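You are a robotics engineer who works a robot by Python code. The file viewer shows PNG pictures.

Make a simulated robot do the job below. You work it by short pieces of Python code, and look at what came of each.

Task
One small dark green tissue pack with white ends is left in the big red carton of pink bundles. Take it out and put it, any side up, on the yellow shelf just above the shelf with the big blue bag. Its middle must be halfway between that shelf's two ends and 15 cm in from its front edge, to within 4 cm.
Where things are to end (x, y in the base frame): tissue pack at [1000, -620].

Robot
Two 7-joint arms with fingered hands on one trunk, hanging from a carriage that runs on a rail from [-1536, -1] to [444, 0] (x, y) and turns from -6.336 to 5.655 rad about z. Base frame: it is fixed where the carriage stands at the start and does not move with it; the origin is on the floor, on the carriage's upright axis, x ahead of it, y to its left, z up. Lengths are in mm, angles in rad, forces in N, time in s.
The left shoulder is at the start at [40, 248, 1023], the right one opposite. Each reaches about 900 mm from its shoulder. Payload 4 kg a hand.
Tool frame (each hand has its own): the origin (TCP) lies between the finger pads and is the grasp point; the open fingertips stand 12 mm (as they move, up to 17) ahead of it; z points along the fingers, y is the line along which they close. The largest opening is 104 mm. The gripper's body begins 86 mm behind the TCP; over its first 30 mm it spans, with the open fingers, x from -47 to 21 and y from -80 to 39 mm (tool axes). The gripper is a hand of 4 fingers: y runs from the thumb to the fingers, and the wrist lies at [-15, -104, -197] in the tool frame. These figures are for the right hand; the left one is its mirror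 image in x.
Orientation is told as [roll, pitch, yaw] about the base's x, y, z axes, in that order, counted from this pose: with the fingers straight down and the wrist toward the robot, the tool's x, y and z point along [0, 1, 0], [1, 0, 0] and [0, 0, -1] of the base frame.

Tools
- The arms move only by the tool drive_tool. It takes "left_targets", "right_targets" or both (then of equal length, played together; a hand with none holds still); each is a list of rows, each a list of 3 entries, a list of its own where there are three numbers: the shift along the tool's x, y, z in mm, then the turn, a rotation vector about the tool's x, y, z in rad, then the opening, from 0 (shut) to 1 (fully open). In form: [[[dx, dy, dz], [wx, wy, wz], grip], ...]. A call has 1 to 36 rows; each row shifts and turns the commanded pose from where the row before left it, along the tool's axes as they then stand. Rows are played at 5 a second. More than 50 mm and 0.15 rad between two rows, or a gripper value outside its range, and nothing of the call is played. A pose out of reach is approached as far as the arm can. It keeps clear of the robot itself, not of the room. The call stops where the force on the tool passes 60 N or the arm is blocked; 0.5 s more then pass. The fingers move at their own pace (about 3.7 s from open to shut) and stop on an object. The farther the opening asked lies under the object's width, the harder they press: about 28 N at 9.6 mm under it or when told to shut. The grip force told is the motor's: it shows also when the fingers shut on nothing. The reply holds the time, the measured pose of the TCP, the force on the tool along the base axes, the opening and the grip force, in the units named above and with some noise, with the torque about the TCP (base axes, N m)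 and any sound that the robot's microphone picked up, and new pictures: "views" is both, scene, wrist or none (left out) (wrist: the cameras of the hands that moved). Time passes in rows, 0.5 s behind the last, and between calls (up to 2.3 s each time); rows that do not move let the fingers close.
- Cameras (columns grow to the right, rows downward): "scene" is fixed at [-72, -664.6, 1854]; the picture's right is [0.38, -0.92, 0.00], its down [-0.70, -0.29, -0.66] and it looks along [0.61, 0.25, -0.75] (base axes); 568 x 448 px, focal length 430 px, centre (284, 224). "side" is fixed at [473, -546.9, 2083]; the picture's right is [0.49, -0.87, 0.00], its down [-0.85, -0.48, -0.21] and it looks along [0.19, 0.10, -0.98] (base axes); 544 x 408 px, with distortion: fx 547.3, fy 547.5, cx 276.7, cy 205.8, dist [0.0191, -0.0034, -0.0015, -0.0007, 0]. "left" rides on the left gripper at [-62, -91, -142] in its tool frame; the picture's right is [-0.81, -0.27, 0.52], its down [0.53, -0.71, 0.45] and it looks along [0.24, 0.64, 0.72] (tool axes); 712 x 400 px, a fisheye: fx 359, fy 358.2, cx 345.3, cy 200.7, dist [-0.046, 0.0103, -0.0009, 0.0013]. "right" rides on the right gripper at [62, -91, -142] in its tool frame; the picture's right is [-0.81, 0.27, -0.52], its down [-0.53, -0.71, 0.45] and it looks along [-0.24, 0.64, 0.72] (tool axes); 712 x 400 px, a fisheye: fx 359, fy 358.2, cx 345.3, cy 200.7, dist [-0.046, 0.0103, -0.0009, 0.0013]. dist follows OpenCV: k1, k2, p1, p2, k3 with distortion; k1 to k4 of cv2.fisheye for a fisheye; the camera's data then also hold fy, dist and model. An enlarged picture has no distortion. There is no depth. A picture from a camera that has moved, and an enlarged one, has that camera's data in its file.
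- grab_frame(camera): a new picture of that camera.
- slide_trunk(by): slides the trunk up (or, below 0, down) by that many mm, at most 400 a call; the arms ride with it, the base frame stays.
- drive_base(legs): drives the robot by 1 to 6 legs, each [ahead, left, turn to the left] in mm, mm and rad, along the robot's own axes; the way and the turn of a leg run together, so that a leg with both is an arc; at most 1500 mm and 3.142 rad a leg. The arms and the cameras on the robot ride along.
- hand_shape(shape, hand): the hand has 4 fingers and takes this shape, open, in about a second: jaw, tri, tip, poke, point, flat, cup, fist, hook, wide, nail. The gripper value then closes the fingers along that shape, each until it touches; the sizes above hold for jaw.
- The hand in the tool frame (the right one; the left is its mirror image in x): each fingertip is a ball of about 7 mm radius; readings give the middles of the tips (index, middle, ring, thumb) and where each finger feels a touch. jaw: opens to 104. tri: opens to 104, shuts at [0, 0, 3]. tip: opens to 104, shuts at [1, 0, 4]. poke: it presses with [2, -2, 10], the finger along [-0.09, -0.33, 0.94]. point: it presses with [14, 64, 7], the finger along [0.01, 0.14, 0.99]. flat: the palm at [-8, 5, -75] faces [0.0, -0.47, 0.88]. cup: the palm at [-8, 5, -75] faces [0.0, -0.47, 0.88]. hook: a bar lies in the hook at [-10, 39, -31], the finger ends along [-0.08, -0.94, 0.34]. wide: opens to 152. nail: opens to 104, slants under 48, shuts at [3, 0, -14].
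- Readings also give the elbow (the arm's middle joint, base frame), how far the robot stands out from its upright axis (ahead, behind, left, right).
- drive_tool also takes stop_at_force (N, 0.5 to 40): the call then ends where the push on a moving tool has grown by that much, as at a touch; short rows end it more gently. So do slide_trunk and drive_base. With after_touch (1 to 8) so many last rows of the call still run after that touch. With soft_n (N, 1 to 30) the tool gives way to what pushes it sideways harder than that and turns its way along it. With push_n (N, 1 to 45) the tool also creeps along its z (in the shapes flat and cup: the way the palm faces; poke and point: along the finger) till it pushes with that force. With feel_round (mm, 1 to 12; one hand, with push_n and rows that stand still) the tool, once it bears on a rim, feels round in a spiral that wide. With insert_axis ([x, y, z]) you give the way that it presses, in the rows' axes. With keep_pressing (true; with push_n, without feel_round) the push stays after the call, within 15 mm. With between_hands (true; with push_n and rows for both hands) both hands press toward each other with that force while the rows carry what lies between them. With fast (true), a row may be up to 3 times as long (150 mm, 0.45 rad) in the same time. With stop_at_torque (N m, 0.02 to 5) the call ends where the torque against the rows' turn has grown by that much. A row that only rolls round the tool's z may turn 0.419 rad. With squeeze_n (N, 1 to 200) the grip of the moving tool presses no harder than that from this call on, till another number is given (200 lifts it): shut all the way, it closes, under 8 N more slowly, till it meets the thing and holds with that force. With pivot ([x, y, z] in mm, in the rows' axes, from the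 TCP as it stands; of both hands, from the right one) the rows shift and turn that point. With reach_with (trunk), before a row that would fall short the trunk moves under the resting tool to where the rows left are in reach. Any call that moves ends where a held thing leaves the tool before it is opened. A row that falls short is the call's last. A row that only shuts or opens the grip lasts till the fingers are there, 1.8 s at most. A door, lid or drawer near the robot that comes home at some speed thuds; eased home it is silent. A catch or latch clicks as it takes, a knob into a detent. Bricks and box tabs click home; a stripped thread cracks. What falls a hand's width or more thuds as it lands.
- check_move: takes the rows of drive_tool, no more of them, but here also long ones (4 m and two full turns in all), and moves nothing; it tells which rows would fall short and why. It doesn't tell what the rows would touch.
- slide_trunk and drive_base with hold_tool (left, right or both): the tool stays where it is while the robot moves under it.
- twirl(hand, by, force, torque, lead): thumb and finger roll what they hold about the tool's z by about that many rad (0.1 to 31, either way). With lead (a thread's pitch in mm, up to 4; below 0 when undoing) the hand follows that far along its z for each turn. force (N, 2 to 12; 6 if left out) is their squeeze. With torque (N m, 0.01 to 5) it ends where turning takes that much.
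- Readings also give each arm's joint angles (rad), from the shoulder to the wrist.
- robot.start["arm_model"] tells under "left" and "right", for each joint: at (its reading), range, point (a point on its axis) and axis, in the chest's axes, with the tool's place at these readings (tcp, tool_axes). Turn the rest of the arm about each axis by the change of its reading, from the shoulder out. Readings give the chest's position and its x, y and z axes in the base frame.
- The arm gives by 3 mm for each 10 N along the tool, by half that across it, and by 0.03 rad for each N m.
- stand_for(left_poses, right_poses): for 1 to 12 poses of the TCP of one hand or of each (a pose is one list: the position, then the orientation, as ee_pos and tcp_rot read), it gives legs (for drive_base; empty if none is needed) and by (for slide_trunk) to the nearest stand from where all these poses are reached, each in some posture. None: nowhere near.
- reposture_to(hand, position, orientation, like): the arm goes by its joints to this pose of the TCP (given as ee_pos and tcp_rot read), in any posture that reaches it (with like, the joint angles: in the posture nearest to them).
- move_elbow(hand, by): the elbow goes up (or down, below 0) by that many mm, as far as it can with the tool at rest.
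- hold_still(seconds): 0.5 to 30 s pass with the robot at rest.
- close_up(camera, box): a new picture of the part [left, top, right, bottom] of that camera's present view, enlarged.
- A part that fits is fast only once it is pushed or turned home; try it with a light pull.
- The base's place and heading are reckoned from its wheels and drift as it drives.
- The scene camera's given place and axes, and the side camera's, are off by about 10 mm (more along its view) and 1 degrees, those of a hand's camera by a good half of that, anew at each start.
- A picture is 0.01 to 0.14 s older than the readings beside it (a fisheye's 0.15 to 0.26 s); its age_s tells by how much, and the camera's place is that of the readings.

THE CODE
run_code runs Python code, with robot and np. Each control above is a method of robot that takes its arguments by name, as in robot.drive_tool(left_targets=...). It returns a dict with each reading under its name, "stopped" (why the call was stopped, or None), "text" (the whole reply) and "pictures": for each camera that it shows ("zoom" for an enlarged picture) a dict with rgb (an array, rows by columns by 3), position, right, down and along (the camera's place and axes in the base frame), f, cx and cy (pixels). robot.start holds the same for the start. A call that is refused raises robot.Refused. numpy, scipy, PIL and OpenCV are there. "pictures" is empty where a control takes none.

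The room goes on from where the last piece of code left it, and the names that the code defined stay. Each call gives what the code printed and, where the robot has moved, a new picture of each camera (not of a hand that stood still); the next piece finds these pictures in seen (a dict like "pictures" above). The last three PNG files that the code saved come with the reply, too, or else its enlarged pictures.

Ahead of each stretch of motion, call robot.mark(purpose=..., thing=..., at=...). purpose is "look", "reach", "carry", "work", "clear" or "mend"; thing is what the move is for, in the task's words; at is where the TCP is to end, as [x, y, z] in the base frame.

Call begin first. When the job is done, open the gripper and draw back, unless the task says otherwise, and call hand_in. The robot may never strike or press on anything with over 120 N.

Request:
begin()

```text
The code runs in /workdir/runs/start0.
time_s: 0.0
left_ee_pos: [385.8, -54.4, 521.8]
left_tcp_rot: [-0.002, -0.001, 0.0]
left_contact_force: [0.1, 0.7, -0.8]
left_torque: [-0.02, -0.02, -0.01]
left_opening: 103.6
left_finger_force: 0.1
left_shape: jaw
left_fingertips: [[-6.2, 58.5, 2.8], [10.8, 59.1, 4.1], [27.6, 60.1, -0.1], [-0.5, -58.6, 1.9]]
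left_joint angles: [0.517, 0.262, -1.414, 1.744, -0.087, -1.466, 1.428]
left_elbow: [201.6, 302.3, 744.2]
right_ee_pos: [387.5, -524.6, 533.0]
right_tcp_rot: [-0.002, -0.002, 0.001]
right_contact_force: [-0.1, 0.1, -0.5]
right_torque: [0.02, -0.03, 0.01]
right_opening: 103.6
right_finger_force: 0.0
right_shape: jaw
right_fingertips: [[6.2, 57.6, 2.7], [-10.7, 58.4, 3.4], [-27.5, 59.2, 0.8], [0.0, -58.4, 1.5]]
right_joint angles: [-0.485, 0.641, 0.398, 1.752, 0.894, -0.848, -0.265]
right_elbow: [-52.0, -453.2, 785.7]
trunk travel left (down, up): [-145.0, 618.0]
robot x, y, heading: [-0.9, 0.9, -0.004]
stands out: [465.0, 115.0, 363.0, 588.0]
chest position: [0.0, 0.2, 1022.9]
chest axes: [[1.0, 0.0, 0.0], [0.0, 1.0, 0.0], [0.0, 0.0, 1.0]]
at 0 s; pictures: scene, right, left, side
```

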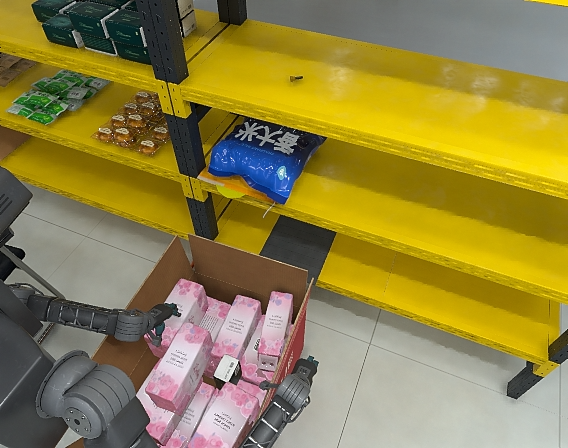

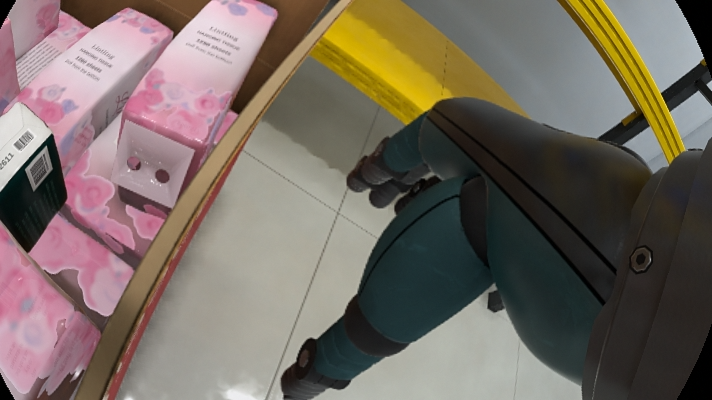

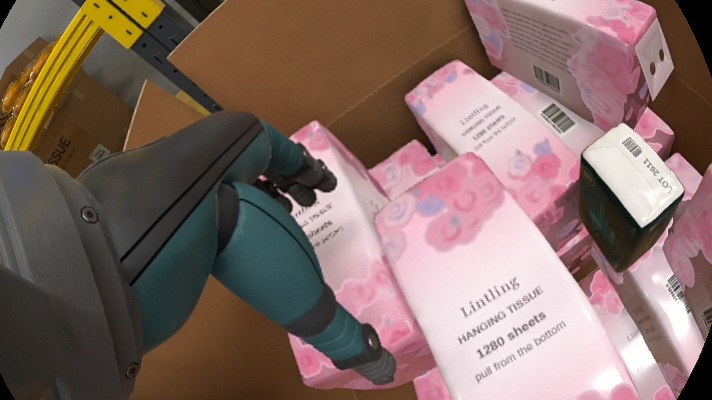

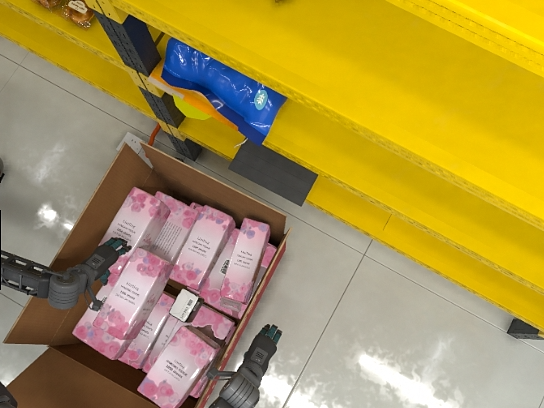

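```python
from PIL import Image
import json
S=robot.start
print(S.keys())
for k,p in S['pictures'].items():
    print(k,{a:(np.round(b,4).tolist() if not isinstance(b,str) else b) for a,b in p.items() if a!='rgb'})
print(S['arm_model'])
z1=robot.close_up(camera='scene',box=[190,335,270,405])
z2=robot.close_up(camera='side',box=[145,270,225,340])
print(z1['text'])
print({a:b for a,b in z1['pictures']['zoom'].items() if a!='rgb'}, z1['pictures']['zoom']['rgb'].shape)
```

```text
dict_keys(['stopped', 'text', 'time_s', 'left_ee_pos', 'left_tcp_rot', 'left_contact_force', 'left_torque', 'left_opening', 'left_finger_force', 'left_shape', 'left_fingertips', 'left_joint angles', 'left_elbow', 'right_ee_pos', 'right_tcp_rot', 'right_contact_force', 'right_torque', 'right_opening', 'right_finger_force', 'right_shape', 'right_fingertips', 'right_joint angles', 'right_elbow', 'trunk travel left (down, up)', 'robot x, y, heading', 'stands out', 'chest position', 'chest axes', 'pictures', 'arm_model'])
scene {'position': [-72.0, -664.6, 1854.0], 'right': [0.3811, -0.9245, 0.0], 'down': [-0.6953, -0.2866, -0.6591], 'along': [0.6094, 0.2512, -0.752], 'f': 429.5, 'cx': 284.0, 'cy': 224.0, 'age_s': 0.122}
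right {'position': [297.4, -463.3, 674.8], 'right': [0.2756, -0.8102, 0.5172], 'down': [-0.7131, -0.5331, -0.4552], 'along': [0.6446, -0.2434, -0.7247], 'f': 359.0, 'cx': 345.3, 'cy': 200.7, 'fy': 358.2, 'dist': [-0.046, 0.0103, -0.0009, 0.0013], 'model': 'fisheye', 'age_s': 0.155}
left {'position': [294.3, -118.7, 664.6], 'right': [-0.2735, -0.811, -0.5174], 'down': [-0.714, 0.5315, -0.4557], 'along': [0.6445, 0.2448, -0.7243], 'f': 359.0, 'cx': 345.3, 'cy': 200.7, 'fy': 358.2, 'dist': [-0.046, 0.0103, -0.0009, 0.0013], 'model': 'fisheye', 'age_s': 0.245}
side {'position': [473.0, -546.9, 2083.0], 'right': [0.492, -0.8706, 0.0], 'down': [-0.8506, -0.4807, -0.213], 'along': [0.1855, 0.1048, -0.977], 'f': 547.3, 'cx': 276.7, 'cy': 205.8, 'fy': 547.5, 'dist': [0.0191, -0.0034, -0.0015, -0.0007, 0.0], 'model': 'radial', 'age_s': 0.12}
{'left': {'at': [0.51644, 0.2618, -1.41424, 1.74358, -0.08779, -1.46643, 1.42803], 'range': [[-1.15192, 2.96706], [-0.40143, 2.56563], [-2.56563, 2.56563], [0.03491, 2.51327], [-2.86234, 2.86234], [-2.00713, 2.00713], [-3.00197, 3.00197]], 'point': [[40.0, 176.5, 0.0], [40.0, 248.3, 0.0], [86.4, 273.5, -81.7], [202.8, 302.9, -277.0], [238.4, 195.0, -303.1], [280.5, -40.3, -302.7], [313.6, -40.3, -346.7]], 'axis': [[0.0, -1.0, 0.0], [0.8696, 0.0, 0.4938], [-0.477, -0.2589, 0.8399], [-0.839, -0.1506, -0.5229], [-0.176, 0.9844, -0.0013], [-0.7906, -0.1421, -0.5956], [-0.6017, -0.0007, 0.7988]], 'slides': [False, False, False, False, False, False, False], 'tcp': [384.9, -55.2, -500.0], 'tool_axes': [[-0.0003, 1.0, 0.0006], [1.0, 0.0003, -0.0002], [-0.0002, 0.0006, -1.0]]}, 'right': {'at': [-0.48485, 0.64019, 0.39724, 1.75266, 0.89343, -0.84771, -0.26529], 'range': [[-1.15192, 2.96706], [-0.40143, 2.56563], [-2.56563, 2.56563], [0.03491, 2.51327],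 [-2.86234, 2.86234], [-2.00713, 2.00713], [-3.00197, 3.00197]], 'point': [[40.0, -176.5, 0.0], [40.0, -248.3, 0.0], [3.6, -306.4, -69.0], [-52.9, -451.7, -237.1], [50.7, -493.6, -270.3], [284.0, -540.7, -292.6], [317.1, -540.8, -336.6]], 'axis': [[0.0, -1.0, 0.0], [-0.8848, 0.0, 0.466], [-0.3737, -0.5974, -0.7095], [-0.0856, -0.7395, 0.6677], [0.9759, -0.1971, -0.0932], [-0.2099, -0.965, -0.157], [0.6015, -0.0008, -0.7988]], 'slides': [False, False, False, False, False, False, False], 'tcp': [388.4, -525.9, -489.9], 'tool_axes': [[0.0004, 1.0, -0.0007], [1.0, -0.0004, -0.0003], [-0.0003, -0.0007, -1.0]]}}
6.40 times; it has an f, cx and cy of its own
{'position': array([ -72. , -664.6, 1854. ]), 'right': array([ 0.3811, -0.9245,  0.    ]), 'down': array([-0.6953, -0.2866, -0.6591]), 'along': array([ 0.6094,  0.2512, -0.752 ]), 'f': 2748.9, 'cx': 629.6, 'cy': -710.4, 'age_s': 0.122} (448, 568, 3)
at 0 s; pictures: 002_zoom.png, 003_zoom.png
```

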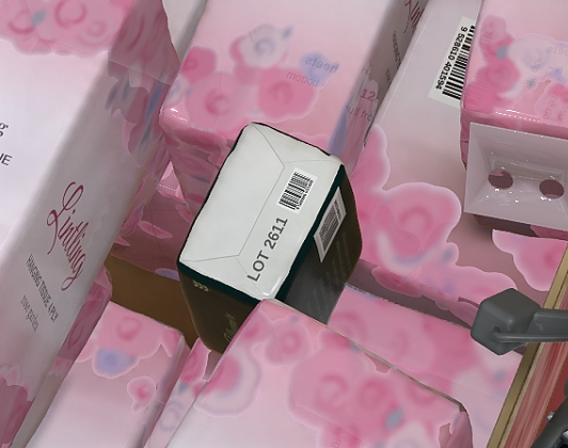

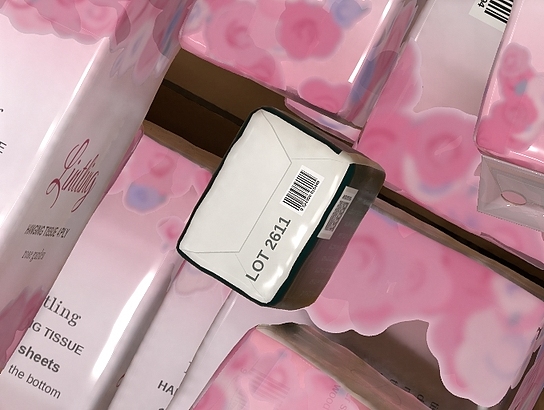

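```python
z3=robot.close_up(camera='left',box=[540,100,712,290])
z4=robot.close_up(camera='right',box=[0,80,160,270])
for z in (z1,z2,z3,z4):
    print(z['text'],{a:b for a,b in z['pictures']['zoom'].items() if a!='rgb'}, z['pictures']['zoom']['rgb'].shape)
```

```text
6.40 times; it has an f, cx and cy of its own {'position': array([ -72. , -664.6, 1854. ]), 'right': array([ 0.3811, -0.9245,  0.    ]), 'down': array([-0.6953, -0.2866, -0.6591]), 'along': array([ 0.6094,  0.2512, -0.752 ]), 'f': 2748.9, 'cx': 629.6, 'cy': -710.4, 'age_s': 0.122} (448, 568, 3)
5.86 times; it has an f, cx and cy of its own {'position': array([ 473. , -546.9, 2083. ]), 'right': array([ 0.492 , -0.8706,  0.    ]), 'down': array([-0.8506, -0.4807, -0.213 ]), 'along': array([ 0.1855,  0.1048, -0.977 ]), 'f': 3206.2, 'cx': 808.3, 'cy': -376.0, 'age_s': 0.12} (410, 544, 3)
1.53 times; it has an f, cx and cy of its own {'position': array([ 294.3, -118.7,  664.6]), 'right': array([-0.2735, -0.811 , -0.5174]), 'down': array([-0.714 ,  0.5315, -0.4557]), 'along': array([ 0.6445,  0.2448, -0.7243]), 'f': 549.5, 'cx': -336.7, 'cy': 373.9, 'age_s': 0.245} (712, 712, 3)
1.80 times; it has an f, cx and cy of its own {'position': array([ 297.4, -463.3,  674.8]), 'right': array([ 0.2756, -0.8102,  0.5172]), 'down': array([-0.7131, -0.5331, -0.4552]), 'along': array([ 0.6446, -0.2434, -0.7247]), 'f': 645.0, 'cx': 1083.9, 'cy': 442.7, 'age_s': 0.155} (712, 712, 3)
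at 0 s; pictures: 004_zoom.png, 005_zoom.png
```

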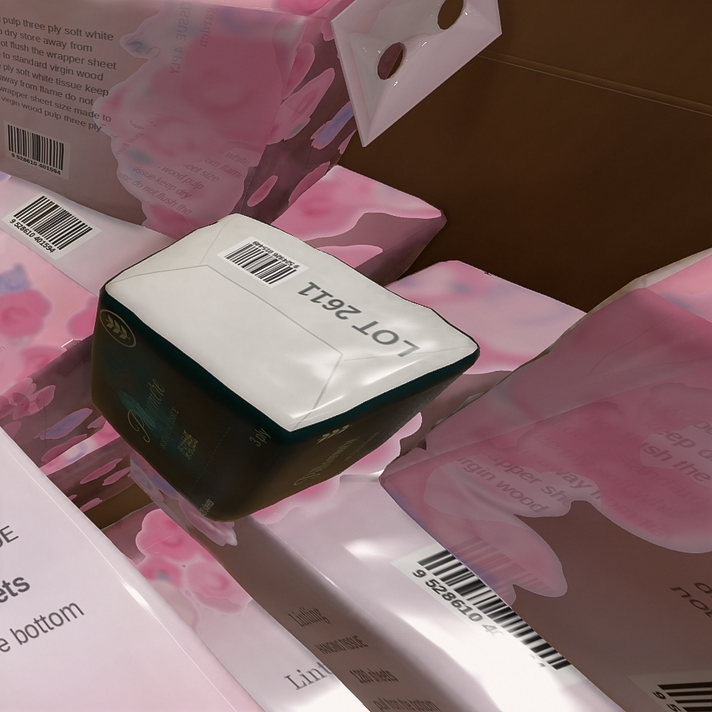

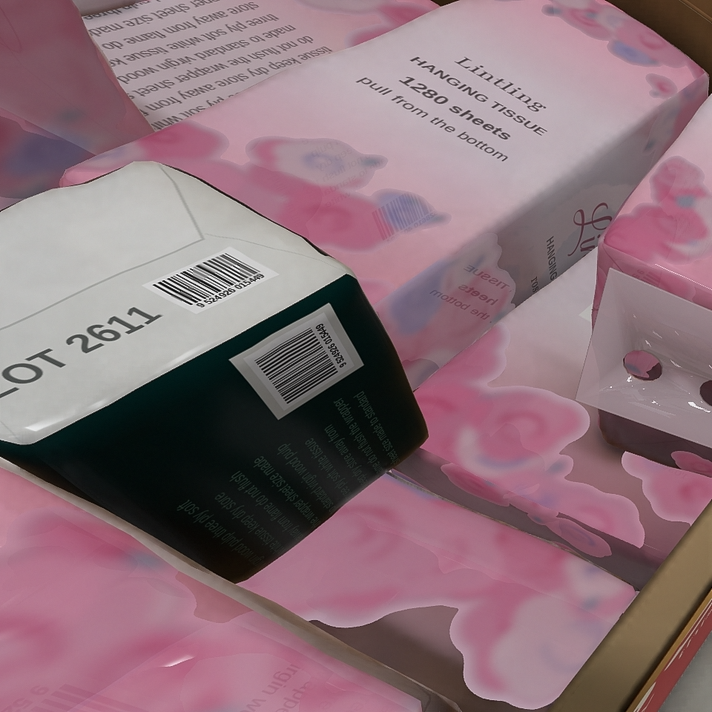

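```python
def ray(p,u,v):
    d=np.array(p['right'])*(u-p['cx'])/p['f']+np.array(p['down'])*(v-p['cy'])/p.get('fy',p['f'])+np.array(p['along'])
    if p.get('model')=='fisheye':
        import cv2
        K=np.array([[p['f'],0,p['cx']],[0,p['fy'],p['cy']],[0,0,1.]])
        x,y=cv2.fisheye.undistortPoints(np.array([[[u,v]]],float),K,np.array(p['dist'],float))[0,0]
        d=np.array(p['right'])*x+np.array(p['down'])*y+np.array(p['along'])
    elif p.get('model')=='radial':
        import cv2
        K=np.array([[p['f'],0,p['cx']],[0,p['fy'],p['cy']],[0,0,1.]])
        x,y=cv2.undistortPoints(np.array([[[u,v]]],float),K,np.array(p['dist'],float))[0,0]
        d=np.array(p['right'])*x+np.array(p['down'])*y+np.array(p['along'])
    return np.array(p['position'],float),d/np.linalg.norm(d)
def tri(obs,w=None):
    A=np.zeros((3,3));b=np.zeros(3);rs=[]
    for i,(p,u,v) in enumerate(obs):
        o,d=ray(p,u,v);M=np.eye(3)-np.outer(d,d);k=1 if w is None else w[i]
        A+=k*M;b+=k*M@o;rs.append((o,M))
    X=np.linalg.solve(A,b)
    return X,[float(np.round(np.linalg.norm(M@(X-o)),1)) for o,M in rs]
def onz(p,u,v,z):
    o,d=ray(p,u,v);return o+d*(z-o[2])/d[2]
def proj(p,X):
    v=np.array(X,float)-np.array(p['position'])
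    c=np.array([v@np.array(p['right']),v@np.array(p['down']),v@np.array(p['along'])])
    x,y=c[0]/c[2],c[1]/c[2]
    if p.get('model')=='fisheye':
        r=np.hypot(c[0],c[1]);t=np.arctan2(r,c[2]);k=p['dist']
        td=t*(1+k[0]*t**2+k[1]*t**4+k[2]*t**6+k[3]*t**8);x,y=c[0]/r*td,c[1]/r*td
    return np.array([p['cx']+p['f']*x,p['cy']+p.get('fy',p['f'])*y])
Z=[z['pictures']['zoom'] for z in (z1,z2,z3,z4)]
pts={'A':[(250,124),(262,109),(103,288),(155,162)],'B':[(341,160),(350,153),(232,214),(355,275)],'C':[(272,300),(272,304),(479,349),(25,443)],'D':[(180,260),(179,247),(287,432),None],'bar':[(294,191),(300,191),(261,262),(208,281)]}
for k,v in pts.items():
    ob=[(Z[i],)+v[i] for i in range(4) if v[i]]
    X,r=tri(ob,[0.05,0.05,1,1]);print(k,np.round(X,1),r)
    X,r=tri(ob[:2]);print('   fixed',np.round(X,1),r)
    if len(ob)==4:
        X,r=tri(ob[2:]);print('   hands',np.round(X,1),r)
z5=robot.close_up(camera='scene',box=[130,0,360,180])
z6=robot.close_up(camera='scene',box=[380,150,568,420])
z7=robot.close_up(camera='side',box=[60,0,330,200])
```

```text
A [ 414.8 -230.4  419.4] [32.2, 23.2, 2.7, 4.9]
   fixed [ 427.6 -252.9  483.8] [8.4, 8.4]
   hands [ 413.4 -229.9  419.8] [3.7, 3.7]
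B [ 417.3 -284.6  413.6] [32.4, 20.5, 3.4, 5.6]
   fixed [ 430.9 -301.9  475.1] [7.0, 7.0]
   hands [ 415.8 -284.2  414. ] [4.5, 4.5]
C [ 335.4 -284.8  416.6] [31.1, 22.9, 4.5, 6.5]
   fixed [ 349.5 -306.3  483.7] [8.6, 8.6]
   hands [ 334.4 -284.2  416.5] [5.5, 5.5]
D [ 343.9 -234.5  411.3] [26.4, 13.5, 1.4]
   fixed [ 350.4 -252.6  481.6] [7.9, 7.9]
bar [ 390.7 -270.6  420.6] [31.5, 21.2, 3.9, 6.0]
   fixed [ 403.  -290.9  486.3] [8.0, 8.0]
   hands [ 389.5 -270.1  420.7] [4.9, 4.9]
at 0 s; pictures: 006_zoom.png, 007_zoom.png, 008_zoom.png
```

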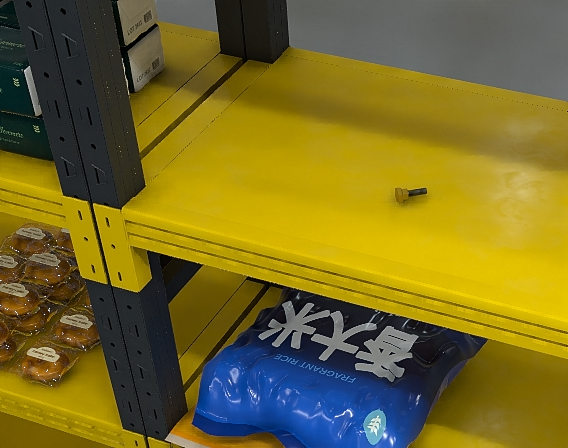

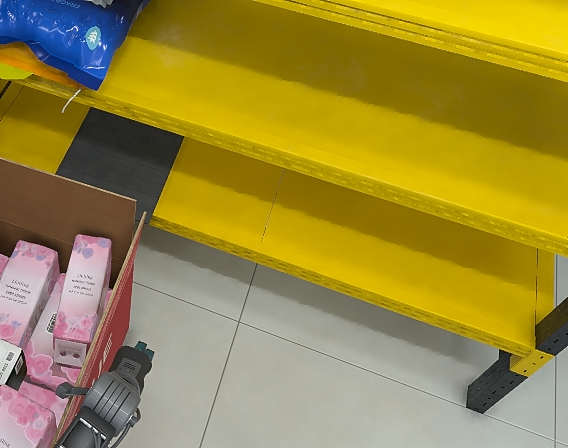

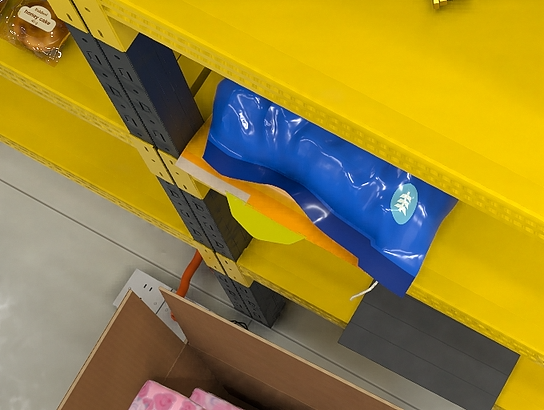

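```python
from scipy.spatial.transform import Rotation as Rot
R0=np.array([[0,1,0],[1,0,0],[0,0,-1.]]).T
def Rtool(rpy): return Rot.from_euler('xyz',rpy).as_matrix()@R0
def rpy_of(R): return Rot.from_matrix(R@R0.T).as_euler('xyz')
def tips(r,h):
    return np.array(r[h+'_ee_pos'])+np.array(r[h+'_fingertips'])@Rtool(r[h+'_tcp_rot']).T
from PIL import ImageDraw
def zoom(cam,box):
    return robot.close_up(camera=cam,box=box)['pictures']['zoom']
def sheet(ps,name,marks=None,cols=2):
    w=max(p['rgb'].shape[1] for p in ps);h=max(p['rgb'].shape[0] for p in ps)
    rows=(len(ps)+cols-1)//cols
    im=Image.new('RGB',(w*cols,h*rows))
    for i,p in enumerate(ps):
        a=Image.fromarray(p['rgb']);d=ImageDraw.Draw(a)
        if marks is not None:
            for X in marks:
                u,v=proj(p,X);d.ellipse([u-3,v-3,u+3,v+3],outline=(255,0,0))
        im.paste(a,((i%cols)*w,(i//cols)*h))
    im.save(name);print(name,w,h)
F=[zoom('scene',[120,285,200,355]),zoom('scene',[250,340,330,410]),zoom('side',[65,230,165,320]),zoom('side',[195,310,295,395])]
T0=np.vstack([tips(S,'left'),tips(S,'right')]);print(T0)
sheet(F,'f.png',T0)
```

```text
[[ 444.30275834  -60.6055876   519.07090698]
 [ 444.90409204  -43.60822159  517.73751027]
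 [ 445.89992515  -26.7998552   521.9048998 ]
 [ 327.2019283   -54.903799    519.84240476]
 [ 445.0990862  -518.34781019  530.40281076]
 [ 445.91731796 -535.24836661  529.73821347]
 [ 446.72884354 -552.04232989  532.37340297]
 [ 329.10314899 -524.66139687  531.38320608]]
f.png 568 448
at 0 s; pictures: f.png
```

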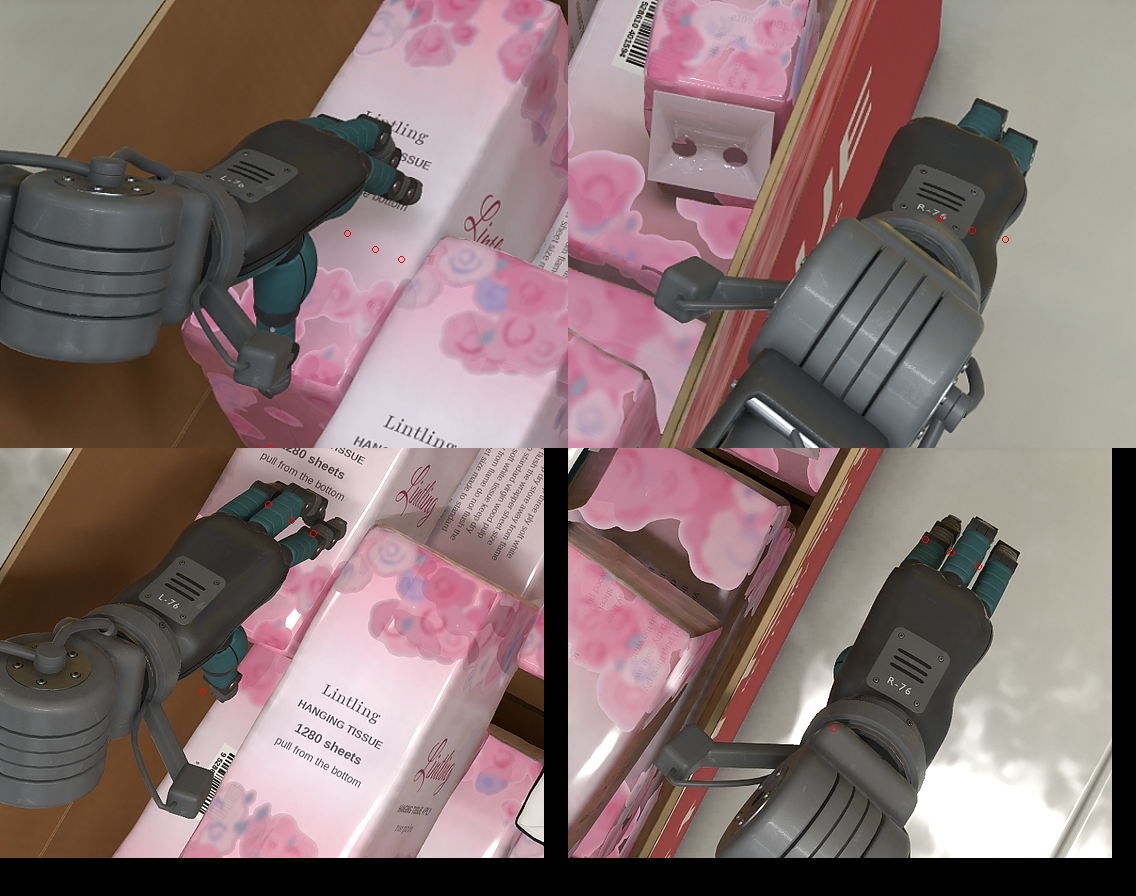

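```python
G=[zoom('scene',[140,65,235,140]),zoom('side',[70,0,180,82]),zoom('scene',[160,160,255,235]),zoom('side',[115,60,225,142])]
sheet(G,'g.png')
H=[zoom('scene',[250,45,345,120]),zoom('side',[230,0,340,82]),zoom('scene',[250,175,345,290]),zoom('side',[220,110,340,215])]
sheet(H,'h.png')
Fh=[zoom('left',[240,120,440,400]),zoom('right',[250,120,450,400])]
sheet(Fh,'fh.png',T0)
```

```text
g.png 568 448
h.png 568 448
fh.png 712 712
at 0 s; pictures: g.png, h.png, fh.png
```

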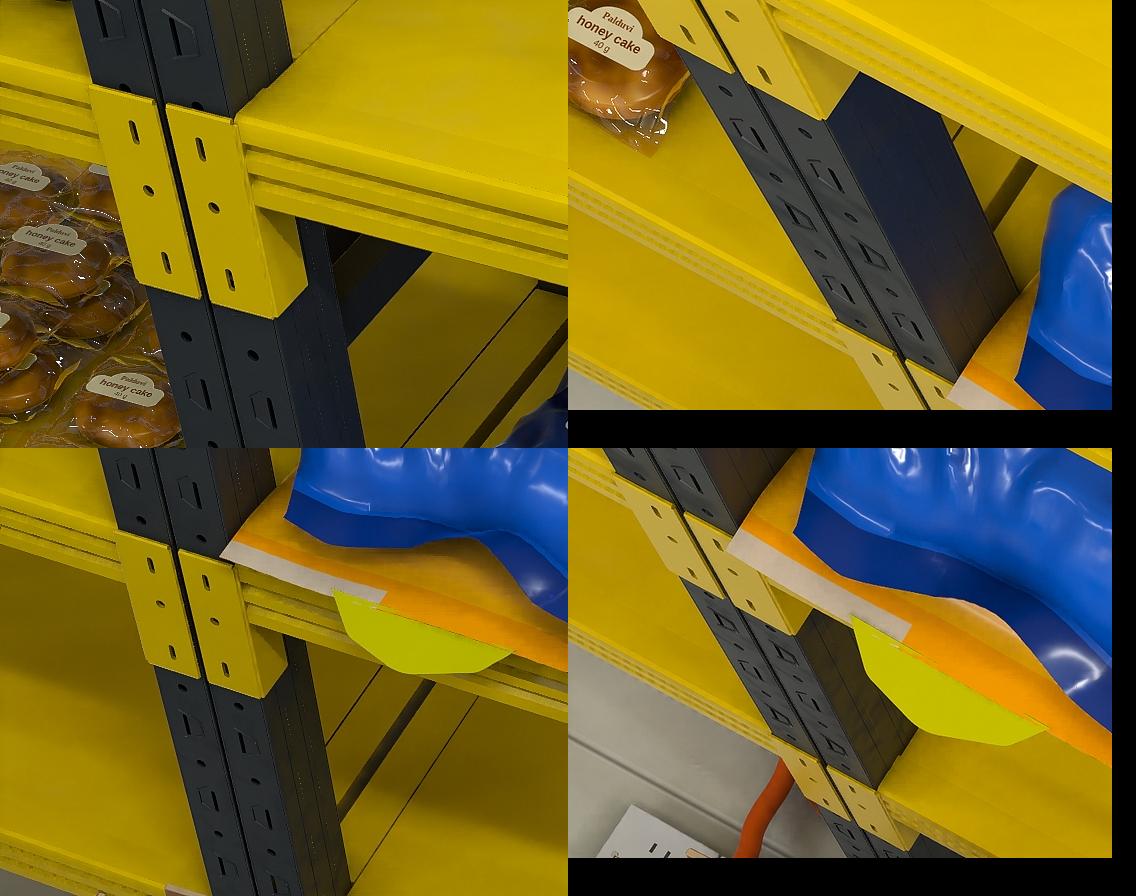

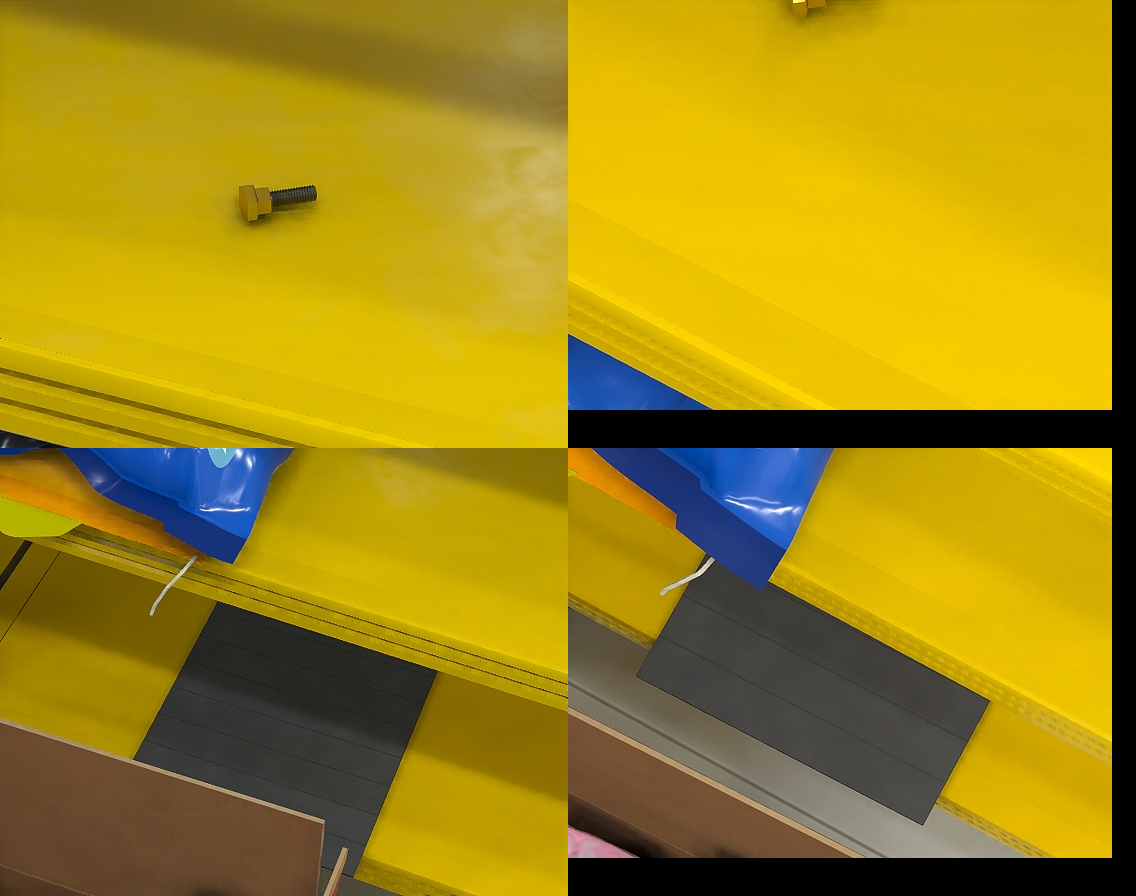

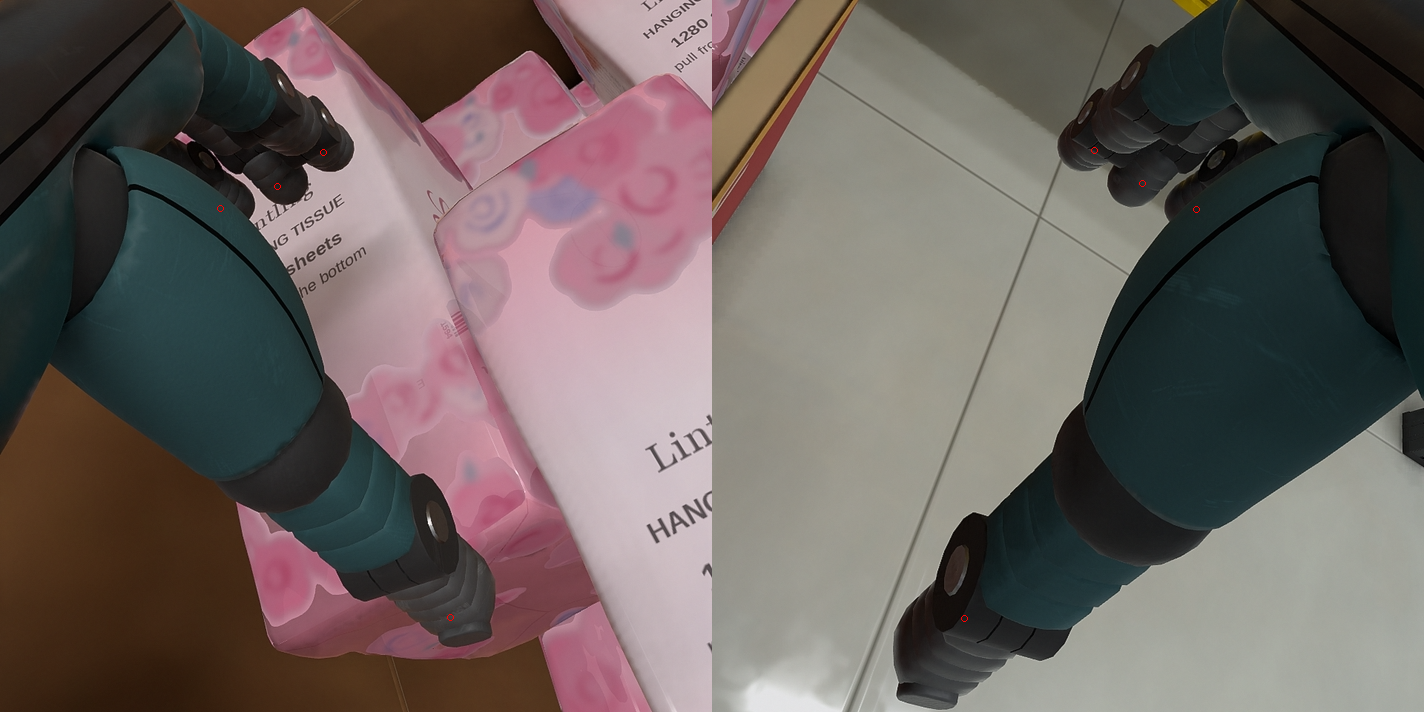

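```python
from scipy.optimize import least_squares
names=['scene','side','left','right']
def tag(p,n): p['cam']=n;return p
for p,n in zip(Z,names): tag(p,n)
for p,n in zip(F,['scene','scene','side','side']): tag(p,n)
for L in (G,H):
    for p,n in zip(L,['scene','side','scene','side']): tag(p,n)
tag(Fh[0],'left');tag(Fh[1],'right')
P0={n:tag(S['pictures'][n],n) for n in names}
Z5=tag(z5['pictures']['zoom'],'scene');Z6=tag(z6['pictures']['zoom'],'scene');Z7=tag(z7['pictures']['zoom'],'side')
def corr(p,c=None):
    if c is None: c=CAL[p['cam']]
    R=np.array([p['right'],p['down'],p['along']],float).T
    q=dict(p);q['position']=np.array(p['position'])+R@c[:3]
    R2=R@Rot.from_rotvec(c[3:]).as_matrix()
    q['right'],q['down'],q['along']=R2.T
    return q
free={k:[(Z[i],)+v[i]+(2 if k=='bar' else 8,) for i in range(4) if v[i]] for k,v in pts.items()}
free.update({
'hole1':[(Z[0],500,180,2),(Z[1],510,197,4),(Z[2],391,61,2),(Z[3],642,365,2)],
'hole2':[(Z[0],552,188,2),(Z[2],452,13,3)],
'slotU':[(G[0],230,279,2),(G[1],765-568,74,2)],
'holeU':[(G[0],214,208,2),(G[1],732-568,16,2)],
'brU':[(G[0],275,319,2),(G[1],825-568,121,2)],
'holeP':[(G[0],253,355,2),(G[1],805-568,133,2)],
'holeM':[(G[2],161,604-448,2),(G[3],675-568,540-448,2)],
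'brM':[(G[2],263,698-448,2),(G[3],794-568,636-448,2)],
'tagc':[(G[2],333,590-448,2),(G[3],851-568,615-448,2)],
'string':[(H[2],152,613-448,2),(H[3],662-568,593-448,2)],
'bag':[(H[2],233,564-448,2),(H[3],762-568,590-448,2)],
'bolt':[(H[0],250,221,4),(H[1],802-568,16,4)],
'Lplate':[(F[0],266,168,3),(F[2],181,587-448,3)],
'Rplate':[(F[1],941-568,192,3),(F[3],912-568,662-448,3)],
})
known=[(T0[0],Fh[0],333,152,5),(T0[1],Fh[0],288,183,5),(T0[3],Fh[0],465,620,8),
(T0[4],Fh[1],368,150,5),(T0[5],Fh[1],417,185,5),(T0[7],Fh[1],216,680,8),
(T0[0],F[0],410,193,8),(T0[0],F[2],335,535-448,8),(T0[3],F[2],226,690-448,6),(T0[4],F[3],948-568,527-448,8)]
# which left tip is nearest the right in the picture?
print([np.round(proj(F[0],t)) for t in T0[:4]])
def ba(free,known):
    keys=list(free)
    X0=[tri([o[:3] for o in free[k]])[0] for k in keys]
    def res(x):
        C={n:x[6*i:6*i+6] for i,n in enumerate(names)};r=[]
        for n in names:
            s=np.array([8,8,14,.012,.012,.012])*(1 if n in('scene','side') else .6)
            r+=list(C[n]/s)
        for j,k in enumerate(keys):
            X=x[24+3*j:27+3*j]
            for p,u,v,s in free[k]: r+=list((proj(corr(p,C[p['cam']]),X)-[u,v])/s)
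        for X,p,u,v,s in known: r+=list((proj(corr(p,C[p['cam']]),X)-[u,v])/s)
        return np.array(r)
    o=least_squares(res,np.r_[np.zeros(24),np.ravel(X0)],x_scale='jac',loss='soft_l1',f_scale=2)
    C={n:o.x[6*i:6*i+6] for i,n in enumerate(names)}
    cov=np.linalg.inv(o.jac.T@o.jac);sd=np.sqrt(np.diag(cov))
    for n in names: print(n,np.round(C[n][:3],1),np.round(np.degrees(C[n][3:]),2))
    XX={}
    for j,k in enumerate(keys):
        X=o.x[24+3*j:27+3*j];XX[k]=X
        print(k,np.round(X,1),np.round(sd[24+3*j:27+3*j],1),[round(float(np.linalg.norm(proj(corr(p,C[p['cam']]),X)-[u,v])),1) for p,u,v,s in free[k]])
    print([np.round(proj(corr(p,C[p['cam']]),X)-[u,v]).tolist() for X,p,u,v,s in known])
    return C,XX
CAL,XX=ba(free,known)
```

```text
[array([401., 260.]), array([375., 249.]), array([348., 233.]), array([269., 448.])]
scene [0.7 0.3 0.4] [-1.08 -0.14 -0.2 ]
side [-3.8  4.7 -8. ] [ 0.22 -0.21  0.08]
left [-2.7  0.1 -1.5] [-0.06  0.14  0.32]
right [ 4.3 -1.  14.3] [0.01 0.04 0.18]
A [ 422.6 -235.   409. ] [2.3 2.3 4.2] [1.4, 4.3, 1.7, 1.6]
B [ 424.4 -289.9  404.7] [2.3 2.2 4.2] [1.9, 4.7, 2.0, 2.0]
C [ 340.7 -290.2  407.3] [1.8 2.1 3.7] [1.2, 6.0, 2.6, 2.0]
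D [ 342.  -235.4  405.5] [2.4 2.6 6.4] [1.2, 1.7, 0.6]
bar [ 397.2 -275.9  411.1] [1.6 1.6 2.9] [1.8, 1.6, 1.1, 0.4]
hole1 [ 447.8 -373.3  405.2] [1.9 1.5 3.2] [1.1, 2.3, 0.7, 0.3]
hole2 [ 453.8 -401.2  404.4] [2.2 1.9 3.5] [0.8, 1.3]
slotU [ 850.    76.8 1051.8] [6.  6.4 7.8] [0.5, 0.4]
holeU [ 849.4   76.7 1095.3] [6.2 6.6 7.8] [0.0, 0.0]
brU [ 851.    53.8 1032.3] [5.9 6.1 7.7] [1.0, 0.8]
holeP [ 853.    75.4 1001.8] [5.8 6.2 7.7] [0.0, 0.0]
holeM [853.  116.5 706.6] [5.1 5.5 7.9] [0.7, 0.6]
brM [853.8  54.3 644.8] [4.8 4.9 7.7] [0.5, 0.5]
tagc [841.1 -22.5 782.6] [4.7 4.7 7.3] [0.6, 0.5]
string [ 810.2 -219.6  721.7] [4.3 3.7 7.5] [1.2, 0.9]
bag [ 821.6 -293.6  805.8] [4.6 3.6 7.4] [1.0, 0.8]
bolt [ 990.1 -247.8 1153. ] [7.6 5.4 8.3] [0.3, 0.3]
Lplate [379.6 -47.4 657.6] [2.6 3.8 7.4] [5.3, 7.3]
Rplate [ 383.6 -537.4  654.3] [2.6 2.2 6.8] [0.7, 0.8]
[[-1.0, -1.0], [-2.0, 2.0], [-0.0, -10.0], [-1.0, 2.0], [3.0, 2.0], [0.0, -5.0], [-2.0, 9.0], [-2.0, 1.0], [-3.0, 3.0], [-5.0, 11.0]]
at 0 s; pictures: none, as the robot has not moved
```

```python
def zc(cam,box): return corr(tag(zoom(cam,box),cam))
ZC=[corr(p) for p in Z];PC={n:corr(P0[n]) for n in names}
print('Bbot',tri([(ZC[0],361,250),(ZC[1],385,175),(ZC[3],428,435)]))
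def nearvert(p,u,v,xy):
    o,d=ray(p,u,v);t=((np.array(xy)-o[:2])@d[:2])/(d[:2]@d[:2]);return np.round(o+t*d,1)
print('Dbot',nearvert(ZC[2],226,521,XX['D'][:2]),'Abot',nearvert(ZC[2],94,400,XX['A'][:2]))
N=[zc('scene',[140,280,310,448]),zc('side',[95,225,255,400])]
sheet(N,'n.png')
N2=[zc('left',[370,40,712,400]),zc('right',[0,0,250,400])]
sheet(N2,'n2.png')
U=[zc('scene',[470,0,568,75]),zc('side',[380,0,544,120]),zc('scene',[470,320,568,410]),zc('side',[450,270,544,350])]
sheet(U,'u.png')
```

```text
Bbot (array([ 421.72128305, -293.00450767,  290.22962503]), [1.7, 1.2, 1.5])
Dbot [ 339.1 -236.5  293.3] Abot [ 421.6 -236.   290.1]
n.png 568 448
n2.png 712 712
u.png 568 448
at 0 s; pictures: n.png, n2.png, u.png
```

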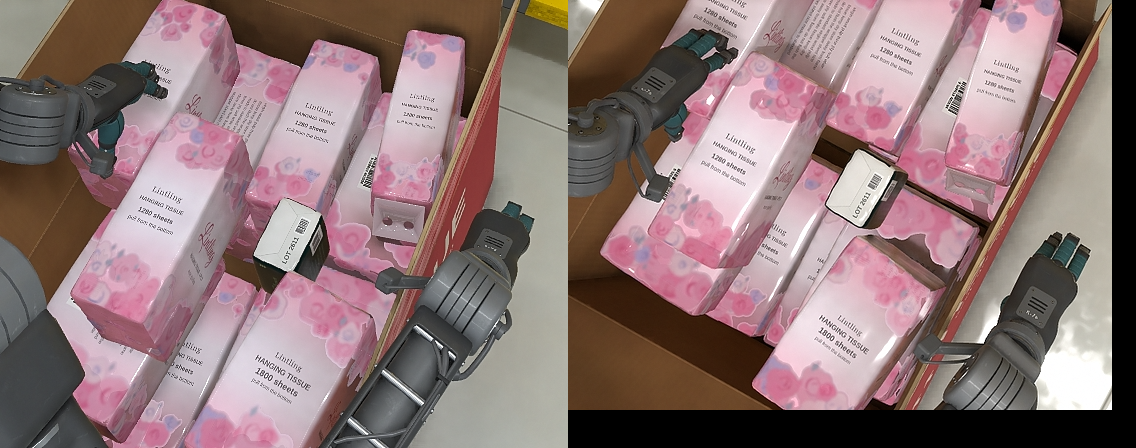

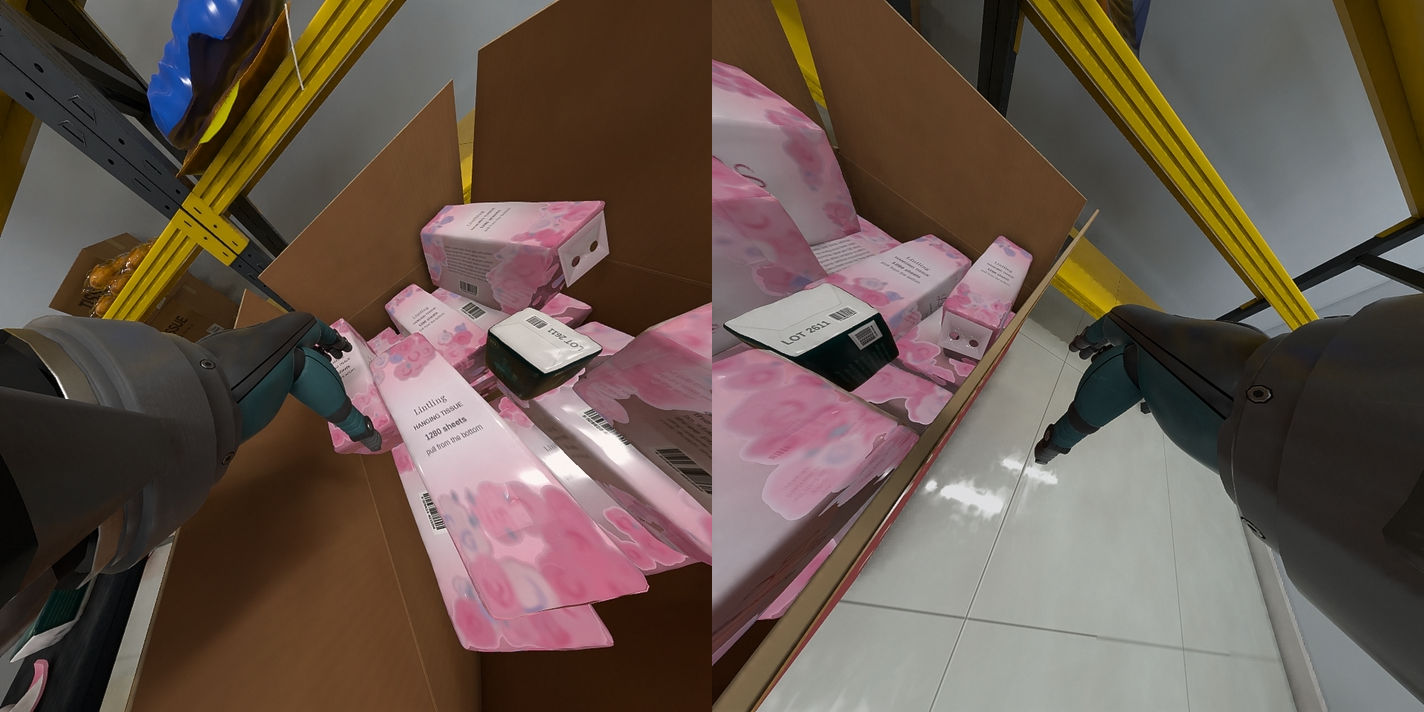

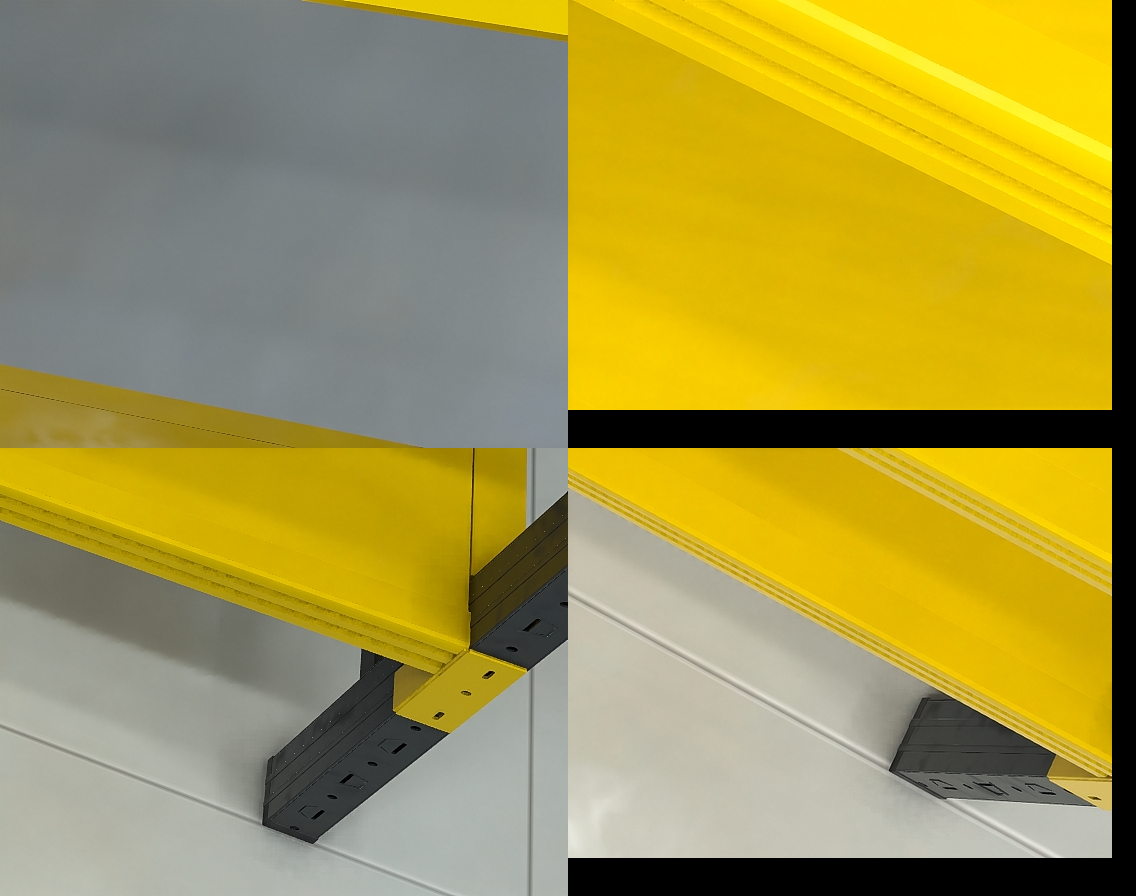

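```python
def onx(p,u,v,x):
    o,d=ray(p,u,v);return o+d*(x-o[0])/d[0]
def ony(p,u,v,y):
    o,d=ray(p,u,v);return o+d*(y-o[1])/d[1]
np.set_printoptions(precision=1,suppress=True,linewidth=160)
print('foot',tri([(U[2],263,823-448),(U[3],890-568,771-448)]), onz(U[2],263,823-448,0),onz(U[3],890-568,771-448,0))
print('br low',tri([(U[2],394,712-448),(U[3],1047-568,776-448)]))
print('bracket top',onx(corr(G[0]),236,120,850),'beam top',onx(corr(G[0]),560,203,853))
print('upper beam bottom',onx(U[1],1110-568,263,852),onx(U[1],580-568,2,852),'top',onx(U[1],1110-568,150,852),'scene',onx(U[0],560,40,852))
print('left bundle far right top',tri([(N[0],243,140),(N[1],822-568,90)]))
print('left bundle far left top',tri([(N[0],180,113),(N[1],752-568,52)]))
print('left bundle near right top',tri([(N[0],147,326),(N[1],718-568,266)]))
print('near bundle far left top',tri([(ZC[0],265,301),(ZC[1],258,325)]))
print('near bundle far right top',tri([(N[0],371,318),(N[1],938-568,284)]))
print('near bundle near left',onz(N[1],748-568,383,410))
print('far bundle near left top',tri([(ZC[0],160,112),(ZC[1],180,40)]))
print('right far bundle near left top',tri([(ZC[0],463,108),(ZC[1],476,148),(ZC[3],603,245)]))
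print('right flap far top',tri([(N[0],513,12),(N2[1],1097-712,210),(N2[0],479,50)]))
print('far flap right top',tri([(corr(H[2]),323,821-448),(N2[1],1086-712,201),(N2[0],453,80)]))
print('far flap left top',tri([(PC['scene'],189,235),(PC['side'],141,142)]))
print('left flap far top',tri([(PC['scene'],178,236),(PC['side'],126,143)]))
for uv in [(375,370),(420,238),(345,440)]: print('rflap scene',onz(N[0],*uv,590))
for uv in [(910-568,400),(965-568,290),(1100-568,30)]: print('rflap side',onz(N[1],*uv,590))
for uv in [(810-712,650),(920-712,462),(1020-712,315)]: print('rflap right',onz(N2[1],*uv,590))
print('near flap',onz(PC['side'],50,347,400),onz(PC['side'],4,342,590))
```

```text
foot (array([  864.9, -1298. ,    -9.8]), [2.2, 2.2]) [  860.4 -1297.      0. ] [  862.8 -1292.2     0. ]
br low (array([  863.4, -1297.3,   242.6]), [2.8, 2.8])
bracket top [ 850.    52.  1151.4] beam top [ 853.  -124.6 1147.7]
upper beam bottom [ 852.  -671.4 1515. ] [ 852.  -469.5 1515.4] top [ 852.  -644.7 1567.4] scene [ 852.  -826.5 1517.7]
left bundle far right top (array([ 463.8, -159.1,  438.4]), [2.6, 2.6])
left bundle far left top (array([462.4, -59.6, 444.6]), [1.6, 1.6])
left bundle near right top (array([ 210.7, -161.5,  422.2]), [0.5, 0.5])
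near bundle far left top (array([ 330.7, -296.3,  439.1]), [1.1, 1.1])
near bundle far right top (array([ 326.8, -410.6,  414.8]), [3.8, 3.8])
near bundle near left [ 107.5 -268.3  410. ]
far bundle near left top (array([ 430.9, -165.8,  344. ]), [1.2, 1.2])
right far bundle near left top (array([ 461.2, -347.9,  443.8]), [1.5, 0.8, 0.8])
right flap far top (array([ 701.9, -442.2,  597.3]), [9.0, 3.7, 10.5])
far flap right top (array([ 742.9, -416.8,  591.1]), [2.2, 2.2, 1.9])
far flap left top (array([724.9,  54.6, 589.3]), [0.2, 0.2])
left flap far top (array([700.2,  86.7, 596.6]), [0.9, 0.9])
rflap scene [ 231.1 -464.5  590. ]
rflap scene [ 378.1 -452.3  590. ]
rflap scene [ 158.9 -464.6  590. ]
rflap side [ 219.5 -465.   590. ]
rflap side [ 351.7 -458.1  590. ]
rflap side [ 686.6 -445.9  590. ]
rflap right [ 274.  -467.2  590. ]
rflap right [ 305.7 -462.4  590. ]
rflap right [ 383.8 -457.4  590. ]
near flap [ 81.   20.2 400. ] [ 75.5  69.6 590. ]
at 0 s; pictures: none, as the robot has not moved
```

```python
M=[zc('left',[610,130,712,300]),zc('right',[0,170,130,350]),zc('scene',[205,365,275,420]),zc('side',[165,305,235,362])]
mk=[(330.7,-296.3,439.1),(326.8,-410.6,414.8),XX['C'],XX['D']]
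sheet(M,'m.png',mk)
Rr=Rtool(S['right_tcp_rot']);pr=np.array(S['right_ee_pos'])
for nm,u,v,z in [('ring outer knuckle',1020-568,553-448,575),('ring base',995-568,610-448,615),('palm edge',992-568,630-448,620),('palm edge2',945-568,730-448,655),('index outer',905-568,560-448,615)]:
    print(nm,Rr.T@(onz(corr(F[3]),u,v,z)-pr))
```

```text
m.png 712 712
ring outer knuckle [-36.2  72.6 -41.8]
ring base [-38.8  39.9 -81.8]
palm edge [-42.5  30.2 -86.9]
palm edge2 [ -45.5  -24.7 -122. ]
index outer [ 16.8  38.9 -82. ]
at 0 s; pictures: m.png
```

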